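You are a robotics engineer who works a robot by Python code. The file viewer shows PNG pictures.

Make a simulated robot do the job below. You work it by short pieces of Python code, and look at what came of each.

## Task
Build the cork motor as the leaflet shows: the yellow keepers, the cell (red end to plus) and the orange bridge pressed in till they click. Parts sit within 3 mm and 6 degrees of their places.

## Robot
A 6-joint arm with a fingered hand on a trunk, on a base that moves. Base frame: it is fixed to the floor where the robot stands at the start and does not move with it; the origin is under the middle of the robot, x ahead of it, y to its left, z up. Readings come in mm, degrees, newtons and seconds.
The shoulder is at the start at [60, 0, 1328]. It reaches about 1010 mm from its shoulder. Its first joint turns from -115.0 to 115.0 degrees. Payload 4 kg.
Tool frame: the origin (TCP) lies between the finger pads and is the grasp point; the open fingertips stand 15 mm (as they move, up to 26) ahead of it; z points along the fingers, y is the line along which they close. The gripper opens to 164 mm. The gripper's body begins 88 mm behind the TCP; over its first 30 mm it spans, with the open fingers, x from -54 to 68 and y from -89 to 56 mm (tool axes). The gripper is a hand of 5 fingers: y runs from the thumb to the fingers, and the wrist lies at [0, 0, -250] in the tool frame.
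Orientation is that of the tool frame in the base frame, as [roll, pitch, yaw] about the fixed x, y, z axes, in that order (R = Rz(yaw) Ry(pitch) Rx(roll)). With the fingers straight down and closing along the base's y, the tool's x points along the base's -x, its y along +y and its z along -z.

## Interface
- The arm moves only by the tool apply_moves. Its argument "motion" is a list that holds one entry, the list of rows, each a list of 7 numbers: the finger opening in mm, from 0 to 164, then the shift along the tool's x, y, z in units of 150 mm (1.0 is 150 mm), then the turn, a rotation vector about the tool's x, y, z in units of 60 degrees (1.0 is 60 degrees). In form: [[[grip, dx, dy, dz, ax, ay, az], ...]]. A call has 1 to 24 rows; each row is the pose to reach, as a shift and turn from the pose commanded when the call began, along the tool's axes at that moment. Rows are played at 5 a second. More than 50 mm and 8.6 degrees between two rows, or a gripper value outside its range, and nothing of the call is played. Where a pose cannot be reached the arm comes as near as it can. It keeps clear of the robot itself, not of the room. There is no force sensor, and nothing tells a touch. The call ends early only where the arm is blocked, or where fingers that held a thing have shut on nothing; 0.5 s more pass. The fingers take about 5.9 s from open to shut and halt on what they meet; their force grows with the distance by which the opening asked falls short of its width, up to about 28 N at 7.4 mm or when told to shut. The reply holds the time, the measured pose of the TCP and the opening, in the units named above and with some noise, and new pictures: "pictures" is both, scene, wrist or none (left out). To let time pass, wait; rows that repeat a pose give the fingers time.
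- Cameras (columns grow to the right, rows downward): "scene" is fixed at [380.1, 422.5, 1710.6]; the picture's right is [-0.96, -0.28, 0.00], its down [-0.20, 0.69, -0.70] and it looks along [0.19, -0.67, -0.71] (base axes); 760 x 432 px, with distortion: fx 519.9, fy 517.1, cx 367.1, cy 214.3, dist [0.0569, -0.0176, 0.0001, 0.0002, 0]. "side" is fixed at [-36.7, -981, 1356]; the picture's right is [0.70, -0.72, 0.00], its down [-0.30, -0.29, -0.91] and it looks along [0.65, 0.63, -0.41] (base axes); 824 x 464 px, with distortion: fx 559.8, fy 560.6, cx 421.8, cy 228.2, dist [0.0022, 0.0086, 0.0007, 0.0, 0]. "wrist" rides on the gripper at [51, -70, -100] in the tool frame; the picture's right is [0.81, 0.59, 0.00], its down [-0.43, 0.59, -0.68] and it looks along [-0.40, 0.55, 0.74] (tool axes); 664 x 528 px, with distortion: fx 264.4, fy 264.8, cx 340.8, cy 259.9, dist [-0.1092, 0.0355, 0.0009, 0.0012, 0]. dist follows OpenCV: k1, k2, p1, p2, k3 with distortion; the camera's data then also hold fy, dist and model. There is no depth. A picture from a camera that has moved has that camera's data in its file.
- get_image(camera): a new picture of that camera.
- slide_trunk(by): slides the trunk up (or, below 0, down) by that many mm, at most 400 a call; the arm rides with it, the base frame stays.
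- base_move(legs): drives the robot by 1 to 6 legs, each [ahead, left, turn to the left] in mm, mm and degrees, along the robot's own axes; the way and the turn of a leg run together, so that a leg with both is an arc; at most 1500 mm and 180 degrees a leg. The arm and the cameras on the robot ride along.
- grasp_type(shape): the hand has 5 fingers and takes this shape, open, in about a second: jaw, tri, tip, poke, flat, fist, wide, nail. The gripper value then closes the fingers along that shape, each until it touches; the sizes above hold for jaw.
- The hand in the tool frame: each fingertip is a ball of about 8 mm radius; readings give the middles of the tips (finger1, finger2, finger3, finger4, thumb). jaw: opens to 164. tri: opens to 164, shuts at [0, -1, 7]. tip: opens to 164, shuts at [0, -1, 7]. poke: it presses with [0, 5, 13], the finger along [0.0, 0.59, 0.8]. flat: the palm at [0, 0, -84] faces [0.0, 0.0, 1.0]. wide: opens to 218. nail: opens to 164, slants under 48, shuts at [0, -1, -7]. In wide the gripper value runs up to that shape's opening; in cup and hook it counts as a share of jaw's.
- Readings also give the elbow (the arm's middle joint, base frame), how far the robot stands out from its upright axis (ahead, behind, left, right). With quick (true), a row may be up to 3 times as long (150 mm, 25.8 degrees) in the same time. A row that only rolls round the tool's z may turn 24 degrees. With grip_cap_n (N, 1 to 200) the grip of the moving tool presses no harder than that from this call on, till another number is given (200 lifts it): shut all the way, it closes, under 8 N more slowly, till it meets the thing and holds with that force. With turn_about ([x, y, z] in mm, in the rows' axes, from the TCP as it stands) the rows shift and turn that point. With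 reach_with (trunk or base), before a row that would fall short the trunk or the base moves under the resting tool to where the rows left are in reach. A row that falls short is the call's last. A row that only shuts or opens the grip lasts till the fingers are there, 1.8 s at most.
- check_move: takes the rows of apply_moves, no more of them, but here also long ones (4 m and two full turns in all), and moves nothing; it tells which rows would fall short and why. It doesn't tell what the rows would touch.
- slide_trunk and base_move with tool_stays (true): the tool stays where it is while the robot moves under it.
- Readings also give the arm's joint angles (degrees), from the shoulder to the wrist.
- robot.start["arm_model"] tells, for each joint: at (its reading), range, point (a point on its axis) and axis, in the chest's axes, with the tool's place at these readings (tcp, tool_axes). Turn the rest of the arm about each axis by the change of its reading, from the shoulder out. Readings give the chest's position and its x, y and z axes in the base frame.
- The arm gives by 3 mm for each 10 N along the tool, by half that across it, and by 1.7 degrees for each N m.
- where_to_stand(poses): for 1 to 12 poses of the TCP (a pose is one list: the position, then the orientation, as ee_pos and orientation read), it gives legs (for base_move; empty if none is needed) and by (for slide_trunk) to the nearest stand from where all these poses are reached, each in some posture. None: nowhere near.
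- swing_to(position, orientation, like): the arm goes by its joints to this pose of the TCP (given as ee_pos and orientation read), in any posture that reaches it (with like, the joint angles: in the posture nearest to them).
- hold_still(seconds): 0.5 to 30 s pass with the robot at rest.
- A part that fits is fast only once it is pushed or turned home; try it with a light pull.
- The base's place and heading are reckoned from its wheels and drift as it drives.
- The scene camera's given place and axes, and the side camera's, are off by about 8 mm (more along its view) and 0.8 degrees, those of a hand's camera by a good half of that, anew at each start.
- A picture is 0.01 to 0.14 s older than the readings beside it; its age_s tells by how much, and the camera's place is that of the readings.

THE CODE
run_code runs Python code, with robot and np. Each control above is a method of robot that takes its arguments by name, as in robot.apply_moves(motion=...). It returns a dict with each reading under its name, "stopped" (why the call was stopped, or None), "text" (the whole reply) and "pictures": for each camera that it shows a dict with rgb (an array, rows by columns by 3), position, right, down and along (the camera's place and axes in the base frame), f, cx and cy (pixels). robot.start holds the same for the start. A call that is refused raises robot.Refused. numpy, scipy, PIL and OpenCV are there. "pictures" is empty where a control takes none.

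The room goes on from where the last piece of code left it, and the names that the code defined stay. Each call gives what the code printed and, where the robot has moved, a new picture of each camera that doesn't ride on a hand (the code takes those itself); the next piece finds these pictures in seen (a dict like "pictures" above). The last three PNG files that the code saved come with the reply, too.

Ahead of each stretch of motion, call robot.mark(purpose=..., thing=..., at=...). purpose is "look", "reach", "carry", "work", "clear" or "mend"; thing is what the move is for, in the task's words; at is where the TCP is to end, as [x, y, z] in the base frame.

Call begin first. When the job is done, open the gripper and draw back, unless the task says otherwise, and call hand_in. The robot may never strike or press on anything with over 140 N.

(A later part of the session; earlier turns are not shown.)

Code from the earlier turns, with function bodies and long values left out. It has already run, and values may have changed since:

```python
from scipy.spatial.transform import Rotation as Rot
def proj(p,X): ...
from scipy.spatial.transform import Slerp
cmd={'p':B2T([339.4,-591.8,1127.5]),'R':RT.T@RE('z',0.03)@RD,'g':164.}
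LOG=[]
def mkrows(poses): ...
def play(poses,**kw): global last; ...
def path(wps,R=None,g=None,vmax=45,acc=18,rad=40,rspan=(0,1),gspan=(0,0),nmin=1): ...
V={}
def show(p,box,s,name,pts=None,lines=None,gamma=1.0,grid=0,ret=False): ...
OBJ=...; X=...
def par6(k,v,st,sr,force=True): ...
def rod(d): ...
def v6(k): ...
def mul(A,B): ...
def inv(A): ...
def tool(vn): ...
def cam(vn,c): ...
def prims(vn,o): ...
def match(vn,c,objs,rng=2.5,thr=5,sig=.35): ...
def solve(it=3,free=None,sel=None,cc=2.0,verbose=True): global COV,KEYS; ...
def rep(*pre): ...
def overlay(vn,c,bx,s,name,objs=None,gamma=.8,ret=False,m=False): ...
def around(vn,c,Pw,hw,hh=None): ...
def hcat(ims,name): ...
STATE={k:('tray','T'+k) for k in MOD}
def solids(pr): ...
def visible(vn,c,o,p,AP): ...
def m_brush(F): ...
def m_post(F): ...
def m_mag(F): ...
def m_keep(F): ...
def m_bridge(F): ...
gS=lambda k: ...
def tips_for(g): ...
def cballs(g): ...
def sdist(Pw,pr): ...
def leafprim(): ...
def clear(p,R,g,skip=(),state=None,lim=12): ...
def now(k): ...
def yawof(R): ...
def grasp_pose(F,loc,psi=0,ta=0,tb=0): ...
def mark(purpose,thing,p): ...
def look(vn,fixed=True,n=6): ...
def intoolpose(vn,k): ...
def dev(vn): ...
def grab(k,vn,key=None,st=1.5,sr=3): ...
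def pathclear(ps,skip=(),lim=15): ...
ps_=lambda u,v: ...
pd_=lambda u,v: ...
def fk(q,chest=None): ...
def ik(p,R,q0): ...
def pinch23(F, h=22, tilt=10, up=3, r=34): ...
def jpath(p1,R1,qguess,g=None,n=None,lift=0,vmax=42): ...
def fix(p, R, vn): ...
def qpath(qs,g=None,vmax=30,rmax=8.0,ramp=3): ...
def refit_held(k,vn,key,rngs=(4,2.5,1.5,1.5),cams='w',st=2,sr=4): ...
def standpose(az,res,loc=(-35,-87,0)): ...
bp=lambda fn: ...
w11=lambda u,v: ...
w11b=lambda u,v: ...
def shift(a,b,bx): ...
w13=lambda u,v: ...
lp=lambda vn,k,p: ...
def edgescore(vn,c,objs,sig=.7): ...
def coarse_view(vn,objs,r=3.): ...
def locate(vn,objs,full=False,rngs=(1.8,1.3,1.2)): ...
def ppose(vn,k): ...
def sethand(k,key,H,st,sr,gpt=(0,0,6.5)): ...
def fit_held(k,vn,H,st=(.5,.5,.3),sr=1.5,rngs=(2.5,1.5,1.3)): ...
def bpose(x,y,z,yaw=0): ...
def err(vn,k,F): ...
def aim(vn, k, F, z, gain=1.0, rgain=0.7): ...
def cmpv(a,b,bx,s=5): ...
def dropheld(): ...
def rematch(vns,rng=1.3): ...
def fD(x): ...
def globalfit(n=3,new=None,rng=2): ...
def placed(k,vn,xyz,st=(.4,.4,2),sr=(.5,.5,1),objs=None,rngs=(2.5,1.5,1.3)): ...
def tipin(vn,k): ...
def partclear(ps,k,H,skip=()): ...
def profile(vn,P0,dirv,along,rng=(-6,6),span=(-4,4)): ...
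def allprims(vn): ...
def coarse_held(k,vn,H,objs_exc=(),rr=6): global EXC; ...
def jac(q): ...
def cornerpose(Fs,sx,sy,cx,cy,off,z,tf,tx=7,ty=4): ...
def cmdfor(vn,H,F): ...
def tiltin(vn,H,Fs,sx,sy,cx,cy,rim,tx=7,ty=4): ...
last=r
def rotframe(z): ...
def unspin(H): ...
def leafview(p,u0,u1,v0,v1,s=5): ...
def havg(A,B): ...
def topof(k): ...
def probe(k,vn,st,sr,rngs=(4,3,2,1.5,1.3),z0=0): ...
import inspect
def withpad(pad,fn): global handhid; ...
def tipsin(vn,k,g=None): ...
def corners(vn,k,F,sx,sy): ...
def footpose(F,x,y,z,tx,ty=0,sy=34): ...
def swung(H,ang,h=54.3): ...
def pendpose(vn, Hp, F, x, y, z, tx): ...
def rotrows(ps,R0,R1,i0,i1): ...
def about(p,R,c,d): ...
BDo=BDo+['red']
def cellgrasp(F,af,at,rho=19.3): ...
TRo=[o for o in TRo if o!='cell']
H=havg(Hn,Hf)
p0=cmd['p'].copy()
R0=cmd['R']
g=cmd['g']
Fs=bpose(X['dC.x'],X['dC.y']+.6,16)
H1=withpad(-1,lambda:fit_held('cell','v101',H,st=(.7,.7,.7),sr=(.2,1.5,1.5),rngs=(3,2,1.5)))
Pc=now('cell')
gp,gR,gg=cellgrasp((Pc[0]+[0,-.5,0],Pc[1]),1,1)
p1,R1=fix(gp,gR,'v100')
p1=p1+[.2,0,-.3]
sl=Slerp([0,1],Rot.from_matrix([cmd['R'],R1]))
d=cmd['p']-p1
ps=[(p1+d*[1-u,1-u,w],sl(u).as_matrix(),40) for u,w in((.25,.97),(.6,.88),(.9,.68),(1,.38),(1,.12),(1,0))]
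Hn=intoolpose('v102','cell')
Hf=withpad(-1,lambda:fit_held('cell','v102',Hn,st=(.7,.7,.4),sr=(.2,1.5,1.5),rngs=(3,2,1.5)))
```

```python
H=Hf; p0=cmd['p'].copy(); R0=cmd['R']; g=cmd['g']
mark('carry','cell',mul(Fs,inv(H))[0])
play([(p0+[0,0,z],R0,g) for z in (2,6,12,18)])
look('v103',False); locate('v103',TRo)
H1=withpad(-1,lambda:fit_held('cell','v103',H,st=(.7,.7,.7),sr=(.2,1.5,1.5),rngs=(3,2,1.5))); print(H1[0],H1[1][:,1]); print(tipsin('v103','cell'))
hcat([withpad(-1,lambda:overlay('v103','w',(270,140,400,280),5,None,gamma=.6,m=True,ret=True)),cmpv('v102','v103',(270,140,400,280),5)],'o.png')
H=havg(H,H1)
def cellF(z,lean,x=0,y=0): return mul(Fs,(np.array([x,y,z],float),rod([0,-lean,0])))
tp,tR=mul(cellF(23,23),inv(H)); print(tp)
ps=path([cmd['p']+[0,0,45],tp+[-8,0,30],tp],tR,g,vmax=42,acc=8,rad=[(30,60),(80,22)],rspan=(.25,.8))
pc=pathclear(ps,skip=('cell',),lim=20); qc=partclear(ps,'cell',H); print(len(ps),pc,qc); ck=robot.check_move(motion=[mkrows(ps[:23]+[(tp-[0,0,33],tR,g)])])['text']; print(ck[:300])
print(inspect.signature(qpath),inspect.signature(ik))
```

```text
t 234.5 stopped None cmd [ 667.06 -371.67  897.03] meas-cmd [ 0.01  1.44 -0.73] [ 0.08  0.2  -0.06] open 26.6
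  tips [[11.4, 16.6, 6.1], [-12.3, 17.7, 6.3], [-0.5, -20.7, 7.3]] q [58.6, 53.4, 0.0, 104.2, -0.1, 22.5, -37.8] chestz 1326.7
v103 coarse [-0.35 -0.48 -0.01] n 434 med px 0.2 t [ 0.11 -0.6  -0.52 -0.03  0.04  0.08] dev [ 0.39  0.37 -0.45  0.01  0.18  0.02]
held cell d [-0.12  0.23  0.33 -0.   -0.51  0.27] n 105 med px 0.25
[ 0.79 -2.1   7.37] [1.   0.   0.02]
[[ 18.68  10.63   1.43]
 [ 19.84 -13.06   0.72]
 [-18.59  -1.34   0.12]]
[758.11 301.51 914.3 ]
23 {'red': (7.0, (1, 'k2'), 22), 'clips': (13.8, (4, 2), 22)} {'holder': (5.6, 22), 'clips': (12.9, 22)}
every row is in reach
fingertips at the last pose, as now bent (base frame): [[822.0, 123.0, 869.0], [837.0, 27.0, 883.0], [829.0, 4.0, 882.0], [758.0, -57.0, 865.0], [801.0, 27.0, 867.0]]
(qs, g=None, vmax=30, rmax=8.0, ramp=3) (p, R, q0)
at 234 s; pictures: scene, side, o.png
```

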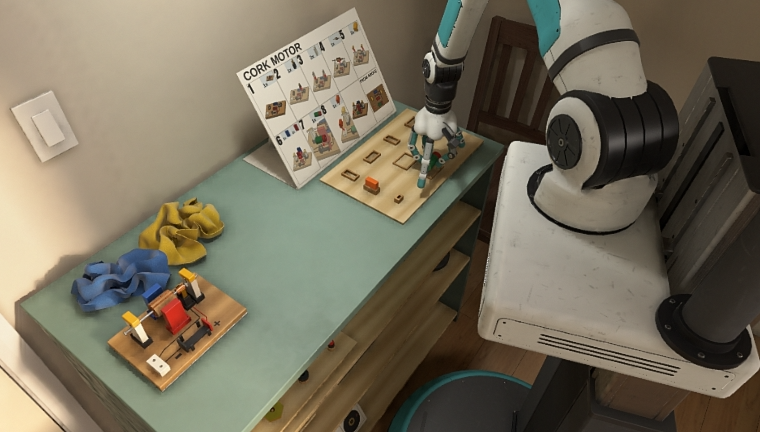

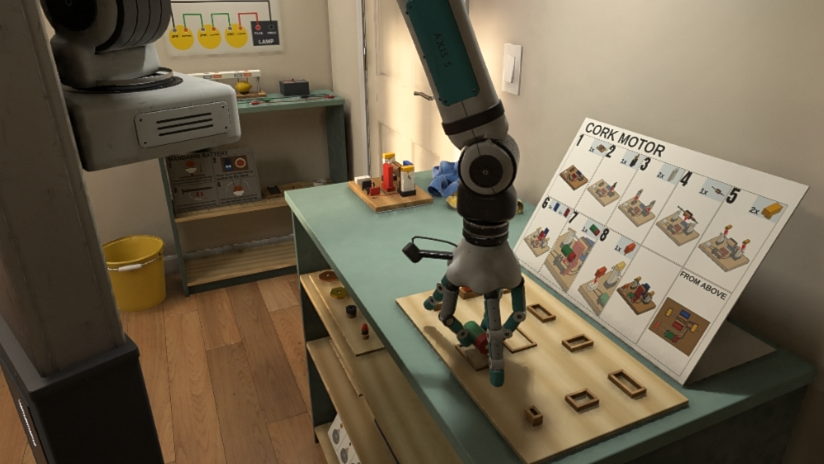

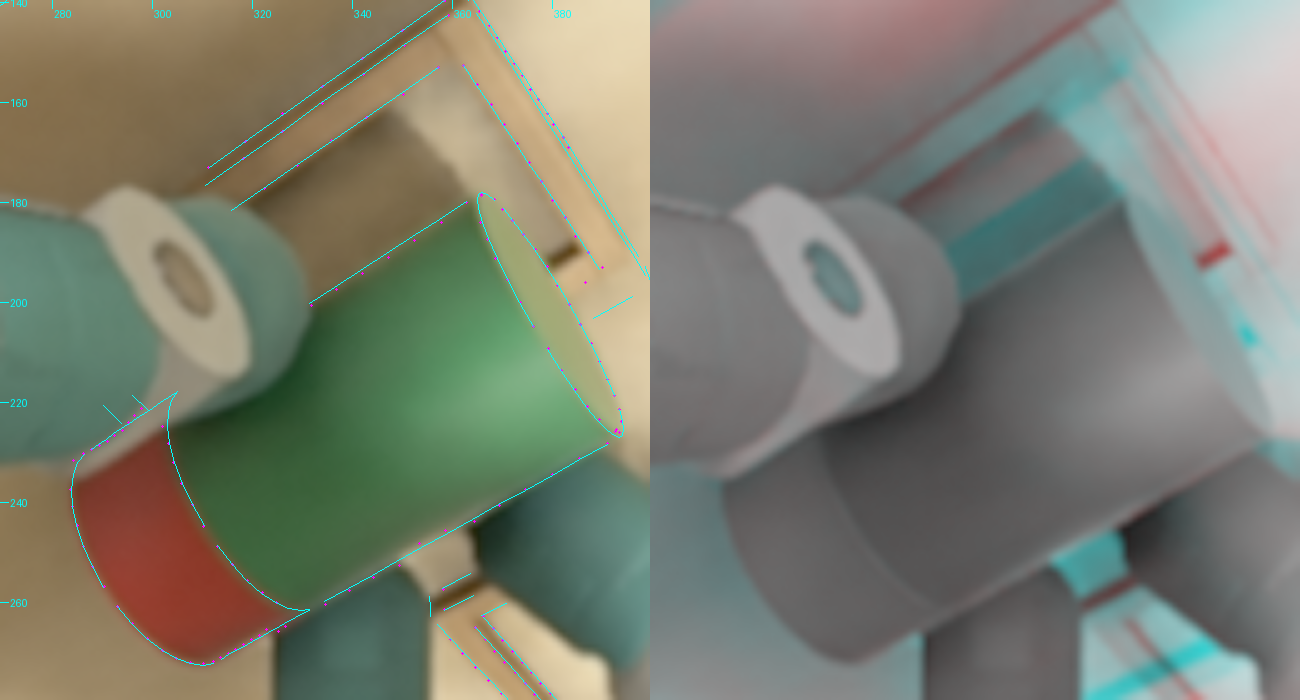

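```python
print({k:round(X[k],2) for k in X if k.startswith('dboard.')})
def cleartips(p,R,tips,skip=(),lim=10):
    global tips_for
    old=tips_for; tips_for=lambda g:np.array(tips,float)
    try:
        V['_']={'state':STATE}; B,N=cballs(0); Pw=np.array(p)+B[:,:3]@R.T; res=[]
        for o in OBJ:
            if o in skip: continue
            d=np.min([sdist(Pw,q) for q in prims('_',o)],0)-B[:,3]
            for f in range(5):
                ii=[i for i,n in enumerate(N) if n[0]==f]; i=ii[d[ii].argmin()]
                if d[i]<lim: res.append((o,round(float(d[i]),1),N[i]))
        del V['_']; return res
    finally: tips_for=old
T5=np.array(last['fingertips']); T9=T5.copy(); T9[0]=[90,-29.5,5]; T9[3]=[-90,-29.5,5]
for lean in (17,20,23):
    q,qR=mul(cellF(0,lean),inv(H)); print(lean,cleartips(q,qR,T5,('cell',),7)); print('   ',cleartips(q,qR,T9,('cell',),7))
for rs in((.25,.8),(.55,.92)):
    ps=path([cmd['p']+[0,0,45],tp+[-8,0,30],tp],tR,g,vmax=42,acc=8,rad=[(30,60),(80,22)],rspan=rs)
    q=np.array(last['joint angles']); out=[]
    for p,R,_ in ps:
        r=ik(p,R,q); q=r[0] if isinstance(r,tuple) else r; out.append(np.round(q[4:]).astype(int).tolist())
    print(rs,len(ps),out,pathclear(ps,skip=('cell',),lim=20))
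```

```text
{'dboard.sx': np.float64(149.43), 'dboard.sy': np.float64(197.87), 'dboard.h': np.float64(13.61), 'dboard.r': np.float64(1.46)}
17 [('red', 3.3, (1, 'k2')), ('red', 2.8, (2, 'k2')), ('board', 6.5, (0, 2)), ('board', 1.8, (3, 2)), ('board', 2.1, (4, 2)), ('holder', 6.4, (2, 2)), ('clips', -1.2, (1, 2)), ('clips', -1.9, (2, 2))]
    [('red', 3.3, (1, 'k2')), ('red', 2.8, (2, 'k2')), ('board', 3.3, (0, 2)), ('board', 0.3, (3, 2)), ('board', 2.1, (4, 2)), ('white', 6.3, (0, 2)), ('holder', 6.4, (2, 2)), ('clips', -1.2, (1, 2)), ('clips', -1.9, (2, 2))]
20 [('red', 4.6, (1, 'k2')), ('red', 4.1, (2, 'k2')), ('board', 4.9, (0, 2)), ('board', 0.3, (3, 2)), ('board', 1.1, (4, 2)), ('holder', 6.4, (2, 2)), ('clips', -0.5, (1, 2)), ('clips', -1.2, (2, 2))]
    [('red', 4.6, (1, 'k2')), ('red', 4.1, (2, 'k2')), ('board', 1.8, (0, 2)), ('board', -1.0, (3, 2)), ('board', 1.1, (4, 2)), ('white', 6.1, (0, 2)), ('holder', 6.4, (2, 2)), ('clips', -0.5, (1, 2)), ('clips', -1.2, (2, 2))]
23 [('red', 6.0, (1, 'k2')), ('red', 5.4, (2, 'k2')), ('board', 3.4, (0, 2)), ('board', -1.2, (3, 2)), ('board', 0.2, (4, 2)), ('holder', 6.4, (2, 2)), ('clips', 0.2, (1, 2)), ('clips', -0.5, (2, 2))]
    [('red', 6.0, (1, 'k2')), ('red', 5.4, (2, 'k2')), ('board', 0.4, (0, 2)), ('board', -2.3, (3, 2)), ('board', 0.2, (4, 2)), ('white', 5.7, (0, 2)), ('holder', 6.4, (2, 2)), ('clips', 0.2, (1, 2)), ('clips', -0.5, (2, 2))]
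(0.25, 0.8) 23 [[0, 23, -38], [0, 24, -38], [0, 25, -37], [0, 24, -34], [0, 22, -31], [0, 21, -26], [0, 19, -21], [3, 15, -19], [6, 11, -16], [8, 8, -13], [5, 4, -5], [-29, 2, 35], [-112, 2, 124], [-121, 5, 138], [-118, 7, 141], [-113, 10, 140], [-105, 12, 137], [-87, 13, 122], [-73, 15, 111], [-65, 16, 104], [-61, 17, 101], [-62, 17, 102], [-63, 17, 103]] {'red': (7.0, (1, 'k2'), 22), 'clips': (13.8, (4, 2), 22)}
(0.55, 0.92) 23 [[0, 23, -38], [0, 24, -38], [0, 25, -37], [0, 24, -34], [0, 22, -31], [0, 21, -26], [0, 19, -21], [0, 18, -16], [0, 18, -10], [0, 18, -5], [0, 18, 1], [0, 19, 6], [-1, 17, 12], [-6, 14, 22], [-16, 11, 37], [-32, 10, 58], [-50, 10, 80], [-63, 12, 97], [-70, 14, 107], [-65, 16, 104], [-61, 17, 101], [-62, 17, 102], [-63, 17, 103]] {'red': (7.0, (1, 'k2'), 22), 'clips': (13.8, (4, 2), 22)}
at 234 s; pictures: none, as the robot has not moved
```

```python
Hl=(H[0],rod([0,np.degrees(H[1][2,1])*.8,0])@H[1]); print(Hl[1][:,1])
tp,tR=mul(cellF(23,21),inv(Hl))
ps=path([cmd['p']+[0,0,45],tp+[-8,0,30],tp],tR,g,vmax=42,acc=8,rad=[(30,60),(80,22)],rspan=(.58,.94))
pc=pathclear(ps,skip=('cell',),lim=20); print(len(ps),pc)
play(ps)
look('v104',False,n=8); locate('v104',BDo)
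H2=withpad(-1,lambda:fit_held('cell','v104',H,st=(.4,.4,.4),sr=(.2,1,1),rngs=(2.5,2,1.5))); print(H2[0],H2[1][:,1])
def cellerr(vn):
    P=mul(inv(Fs),ppose(vn,'cell')); y=P[1][:,1]; return np.r_[P[0],np.degrees([y[2],-y[0]])]
print('x y z pitch yaw',cellerr('v104'))
hcat([withpad(-1,lambda:overlay('v104','w',(260,120,420,280),5,None,gamma=.6,m=True,ret=True)),cmpv('v103','v104',(260,120,420,280),5)],'o.png')
show(V['v104']['w'],(0,0,664,528),2,'o2.png',gamma=.6)
```

```text
[1. 0. 0.]
23 {'red': (6.0, (1, 'k2'), 22), 'clips': (14.2, (4, 2), 22)}
t 240.3 stopped None cmd [758.37 301.6  914.33] meas-cmd [1.22 0.25 1.07] [-0.05  0.21 -0.13] open 25.0
  tips [[12.2, 16.2, 6.5], [-12.6, 17.1, 7.1], [-0.5, -20.7, 7.3]] q [-22.5, 56.1, 0.0, 97.0, -52.0, 17.6, 91.8] chestz 1326.8
v104 coarse [-0.44  0.15 -0.83] n 334 med px 0.3 t [-0.25  0.35 -1.05 -0.11 -0.34  0.12] dev [ 0.26  0.77 -0.37 -0.16 -0.22 -0.07]
held cell d [ 0.07 -0.26  0.18 -0.   -0.29 -0.21] n 108 med px 0.15
[ 0.91 -2.48  7.39] [ 1.   -0.    0.02]
x y z pitch yaw [ 0.1   0.81 22.37 -1.23 -0.25]
at 240 s; pictures: scene, side, o.png, o2.png
```

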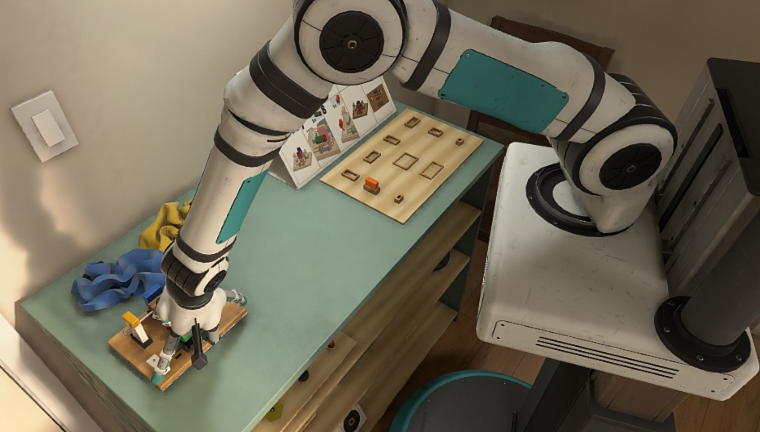

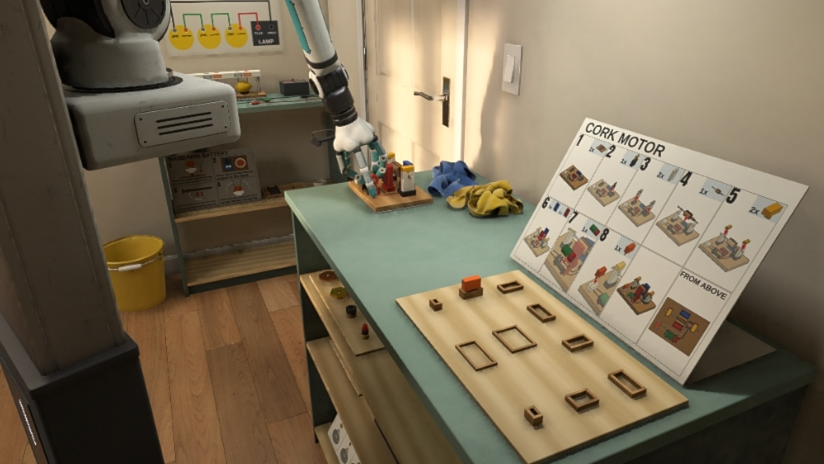

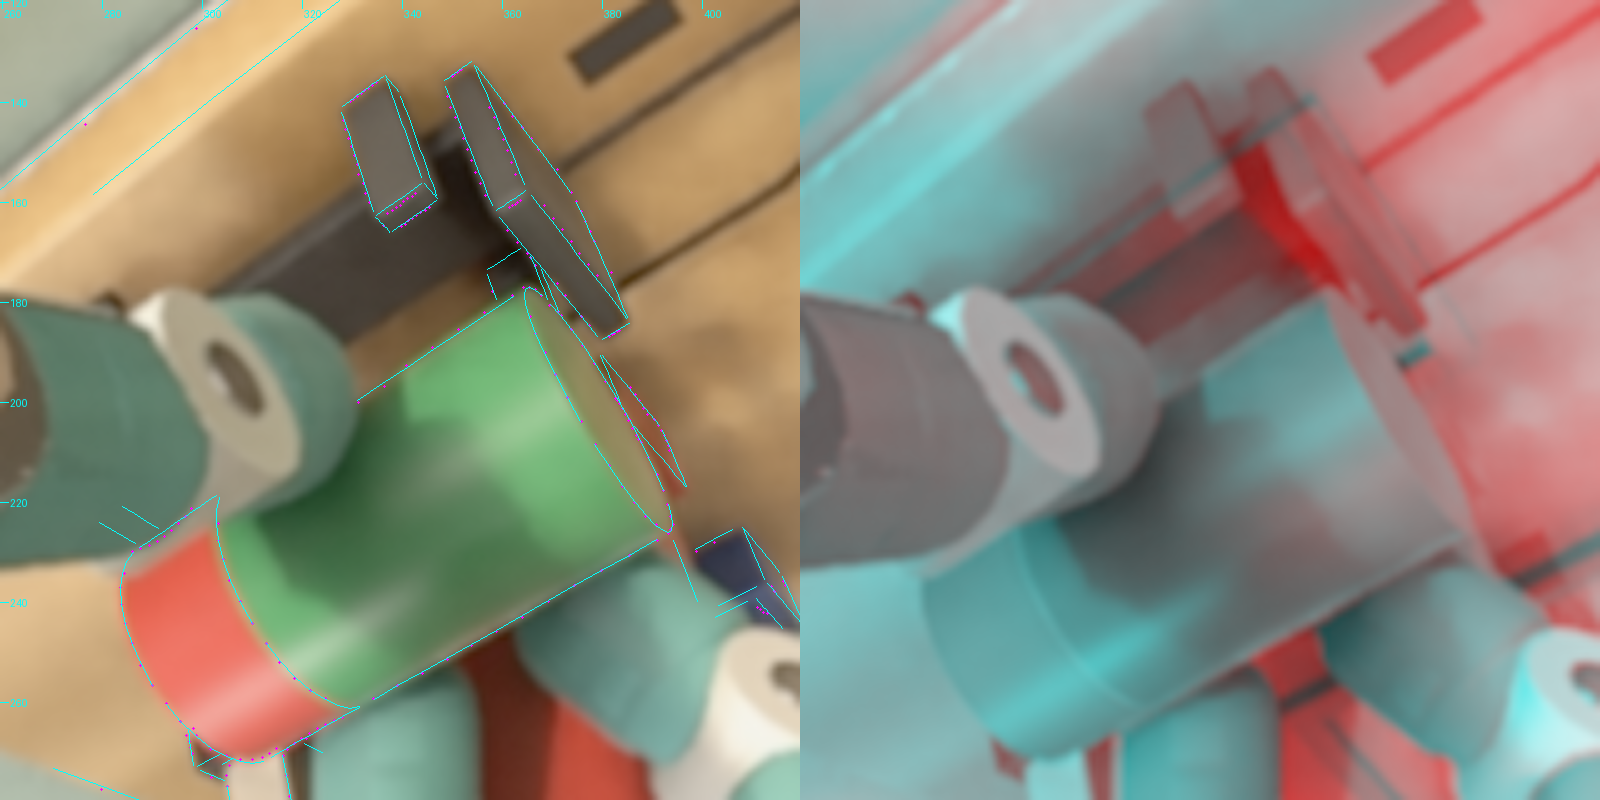

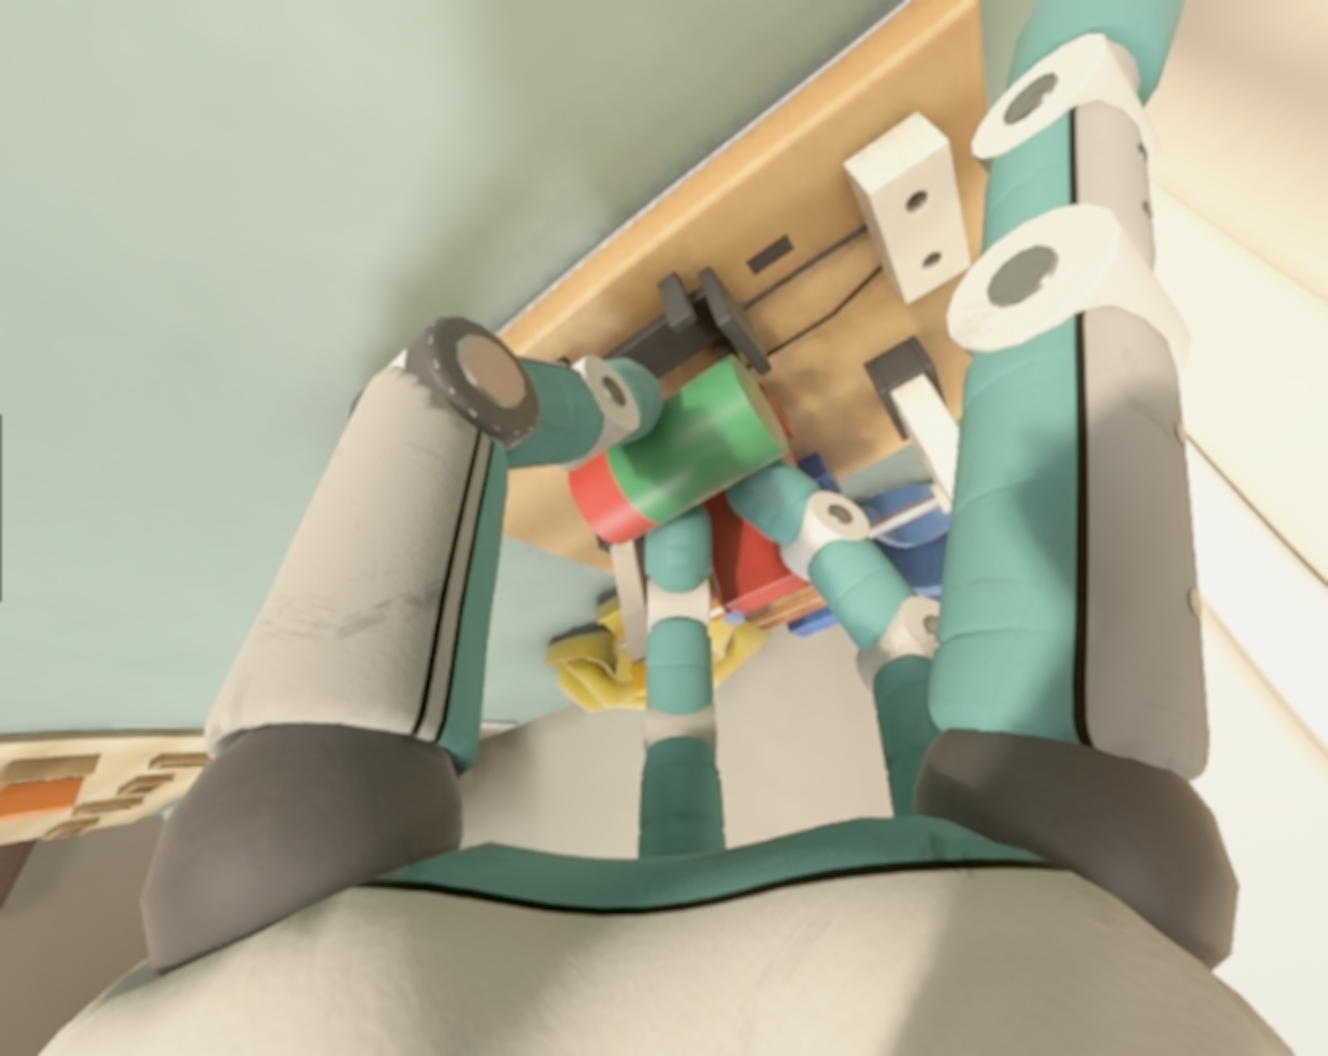

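```python
H=havg(H,H2); pb=cmd['p']+[-.1,-.7,0]; Rb=cmd['R']
play([(pb-[0,0,z],Rb,g) for z in (1.5,3.5,5.5,8,10.5,13,15)])
look('v105',False,n=8); locate('v105',BDo)
H2=withpad(-1,lambda:fit_held('cell','v105',H,st=(.4,.4,.4),sr=(.2,1,1),rngs=(2.5,2,1.5))); print(H2[0],H2[1][:,1])
print('x y z pitch yaw',cellerr('v105'))
hcat([withpad(-1,lambda:overlay('v105','w',(260,120,420,280),5,None,gamma=.6,m=True,ret=True)),cmpv('v104','v105',(260,120,420,280),5)],'o.png')
```

```text
t 242.0 stopped None cmd [758.27 300.9  899.33] meas-cmd [0.5  2.03 0.87] [-0.05  0.11 -0.13] open 25.0
  tips [[12.2, 16.2, 6.5], [-12.6, 17.1, 7.1], [-0.5, -20.7, 7.3]] q [-22.4, 57.9, 0.0, 96.2, -54.6, 17.1, 94.4] chestz 1326.9
v105 coarse [-0.38 -1.37  0.49] n 270 med px 0.35 t [-0.29 -1.12  0.7  -0.01 -0.31 -0.03] dev [ 0.07  0.6   0.94 -0.03 -0.18 -0.19]
held cell d [ 0.72 -0.08 -0.7   0.01  0.34 -0.29] n 96 med px 0.23
[ 1.59 -2.44  6.59] [ 1.   -0.01  0.01]
x y z pitch yaw [-0.48  0.62  9.44 -0.72 -0.03]
at 242 s; pictures: scene, side, o.png
```

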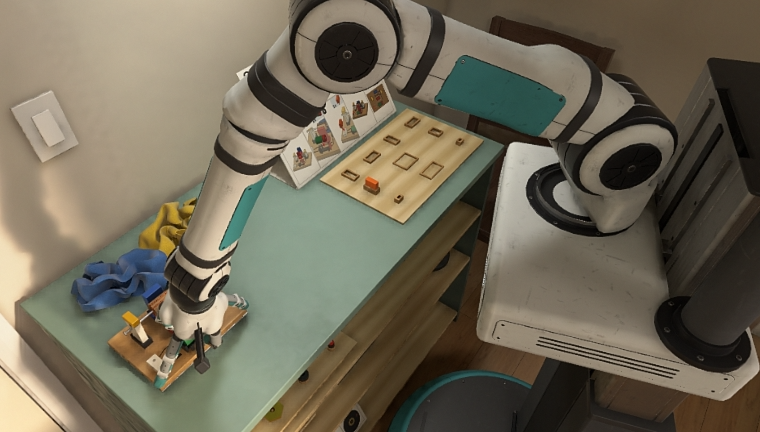

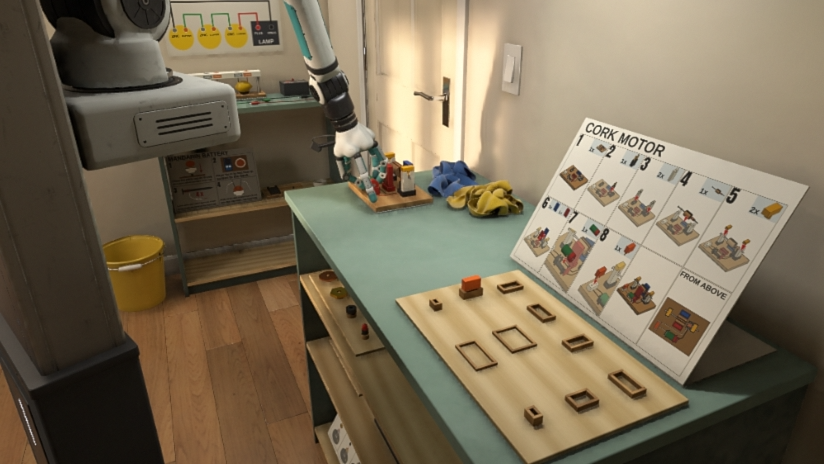

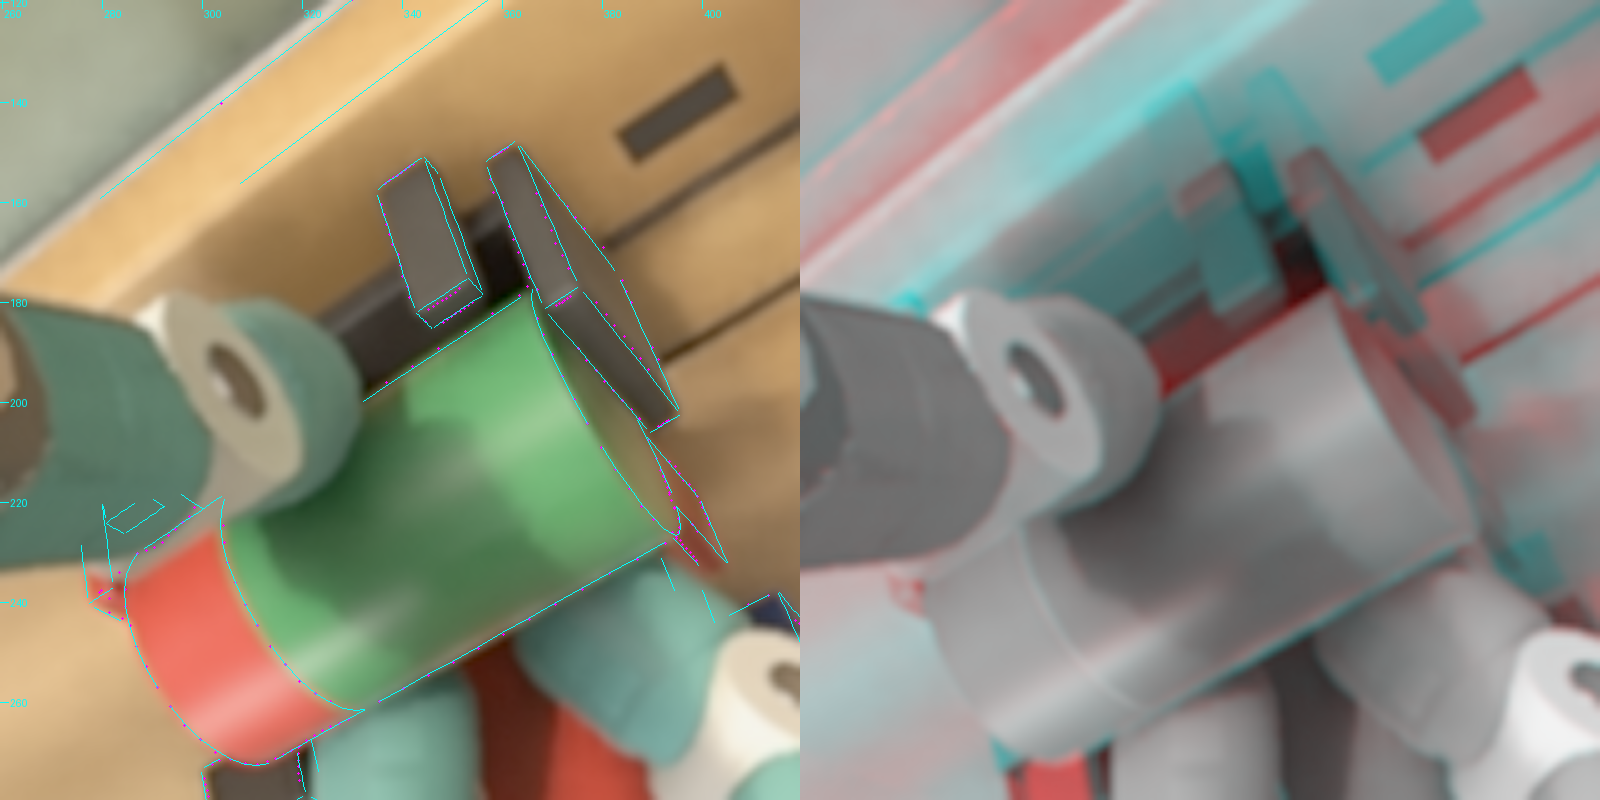

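```python
ims=[]
for vn,cc in(('v2','w'),('v1','w'),('v0','d')):
    P=ppose(vn,'cell'); p=cam(vn,cc); A=np.linspace(0,2*np.pi,37)
    L=[(proj(p,P[0]+np.c_[r*np.cos(A),0*A+y,r*np.sin(A)]@P[1].T),col) for r,y,col in((13,-24.2,(0,255,255)),(4,-24.2,(0,255,255)),(4,-26.2,(255,0,255)))]
    ims.append(show(p,around(vn,cc,P[0]+P[1]@[0,-24,0],18),15,None,lines=L,gamma=.6,ret=True))
hcat(ims,'o.png')
hcat([show(V['v105']['w'],(265,205,325,285),9,None,gamma=.6,ret=True),show(V['v105']['w'],(335,145,415,225),9,None,gamma=.45,ret=True),withpad(-1,lambda:overlay('v105','w',(335,145,415,225),9,None,gamma=.45,ret=True))],'o2.png')
overlay('v105','w',(220,20,560,330),4,'o3.png',gamma=.6)
```

```text
at 242 s; pictures: o.png, o2.png, o3.png
```

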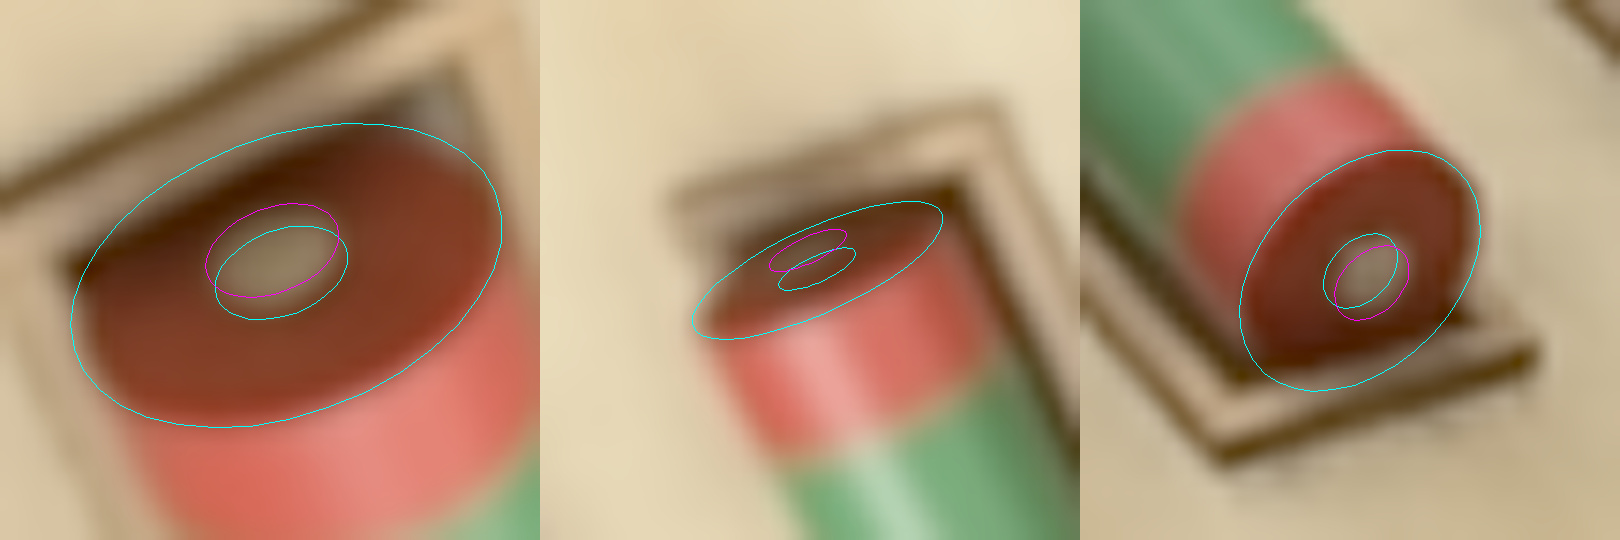

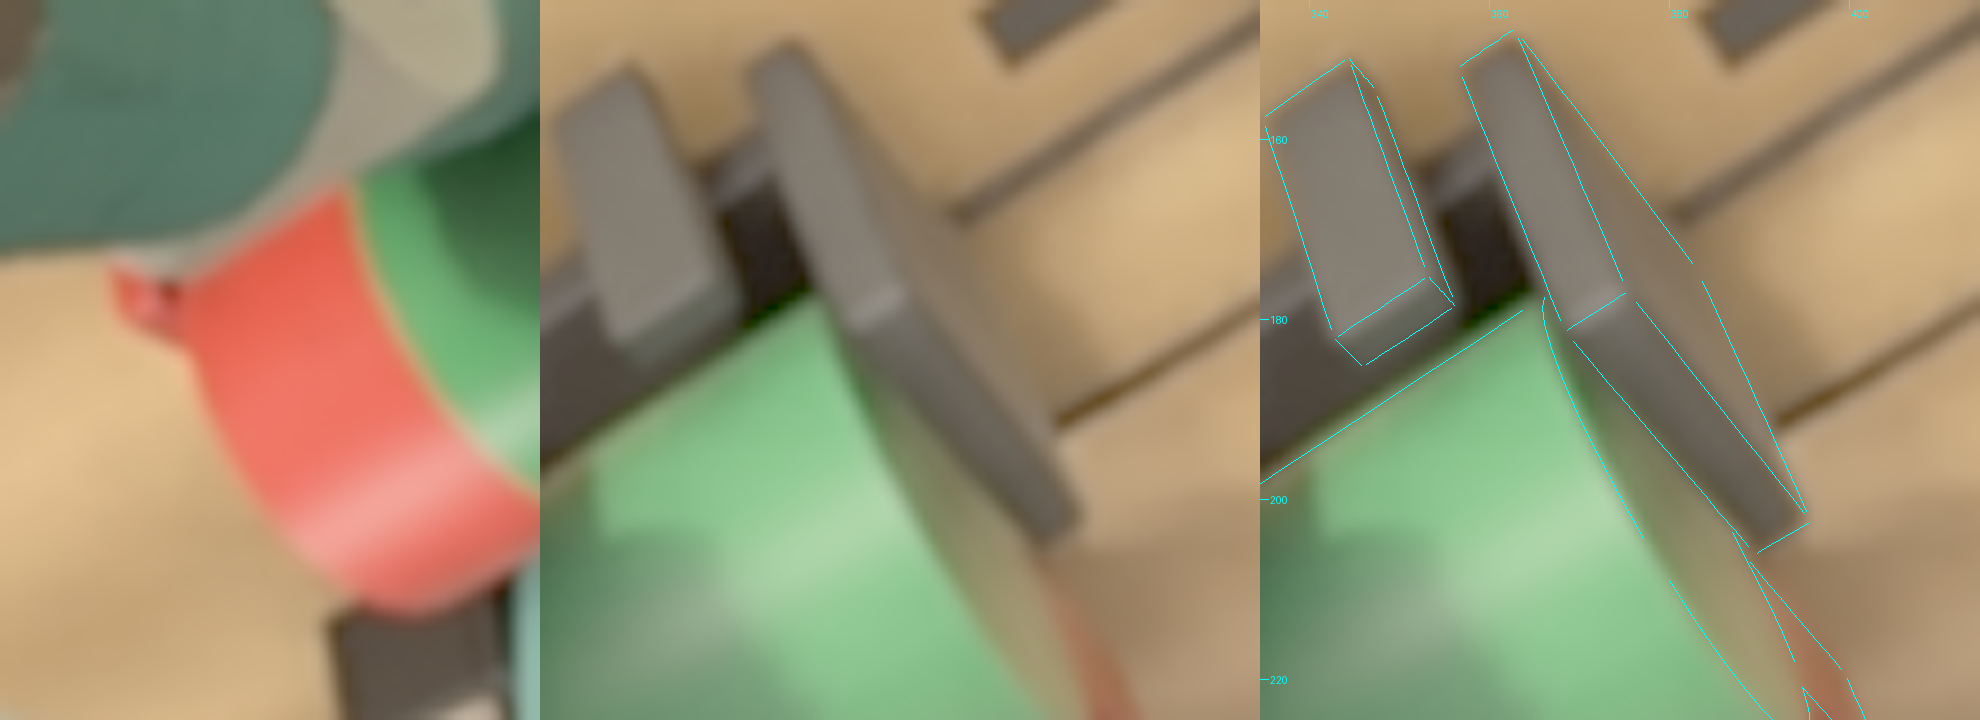

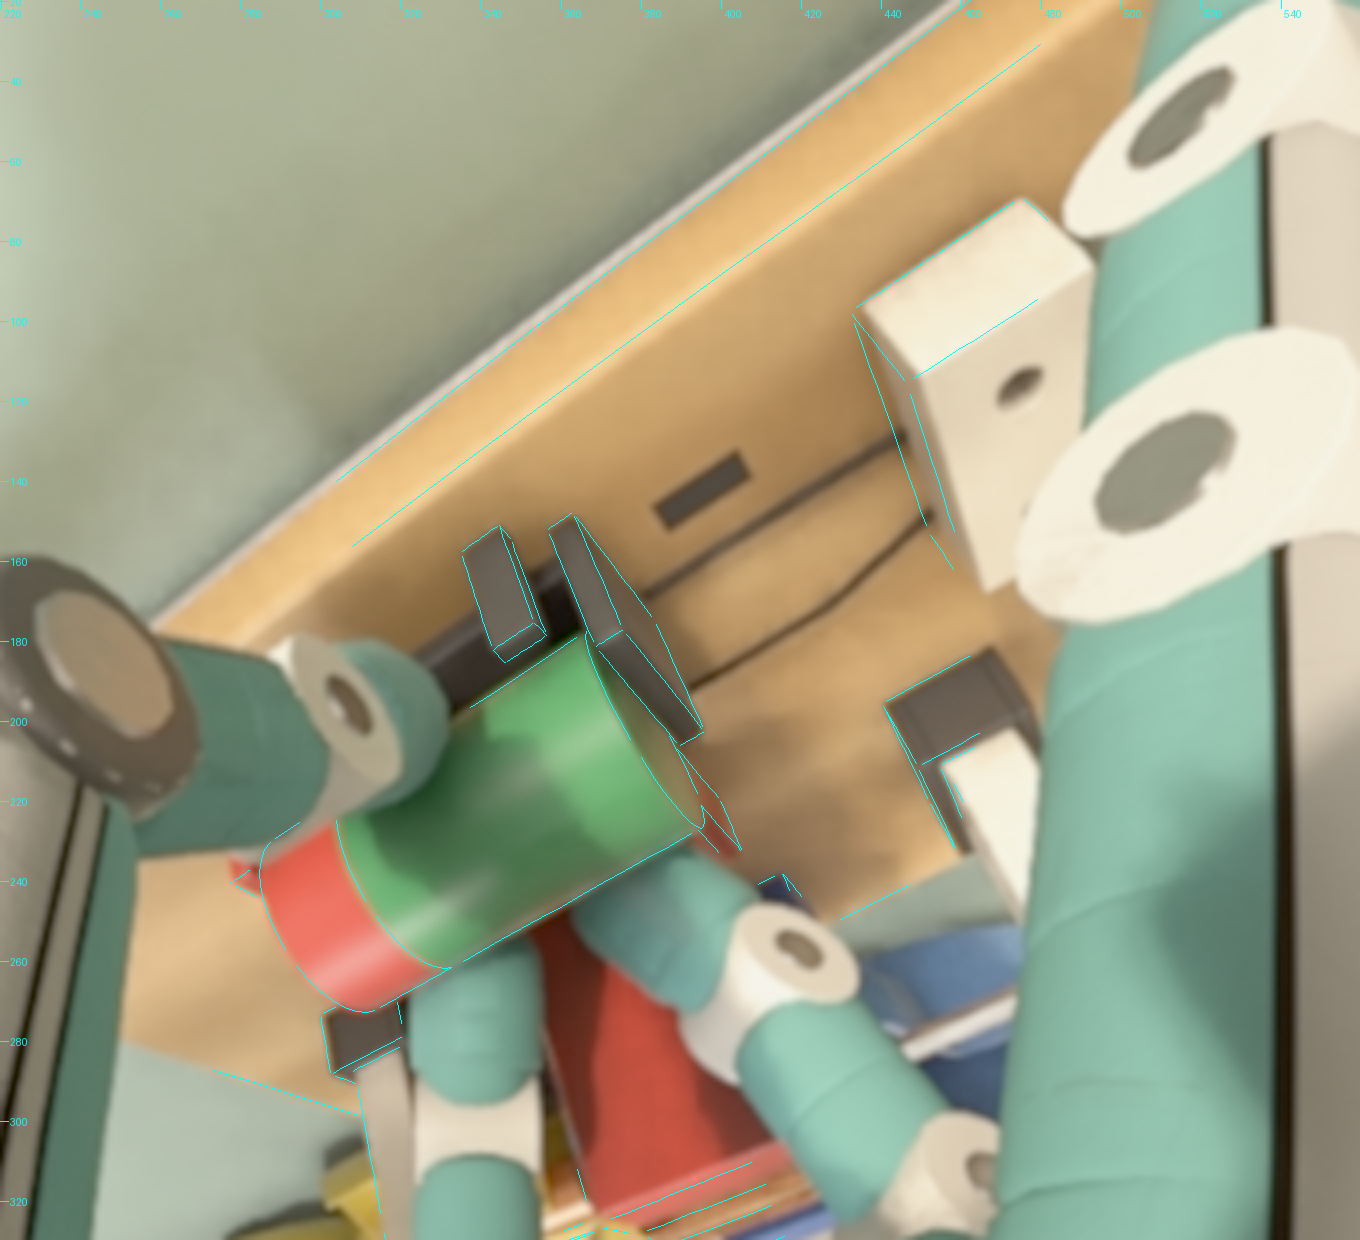

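```python
for vn in('v104','v105'):
    print(cleartips(*tool(vn),V[vn]['tips'],('cell',),9))
hcat([withpad(-2,lambda:overlay(v,'w',(290,235,420,330),7,None,gamma=.5,ret=True)) for v in('v104','v105')],'o.png')
hcat([show(V[v]['w'],(290,235,420,330),7,None,gamma=.5,ret=True) for v in('v104','v105')],'o2.png')
cmpv('v104','v105',(180,0,600,430),3).save('o3.png')
```

```text
[('red', 5.2, (1, 'k2')), ('red', 4.8, (2, 'k2'))]
[('red', 5.1, (1, 'k2')), ('red', 5.2, (2, 'k2')), ('clips', 7.5, (1, 2)), ('clips', 6.8, (2, 2)), ('clips', 7.5, (4, 2))]
at 242 s; pictures: o.png, o2.png, o3.png
```

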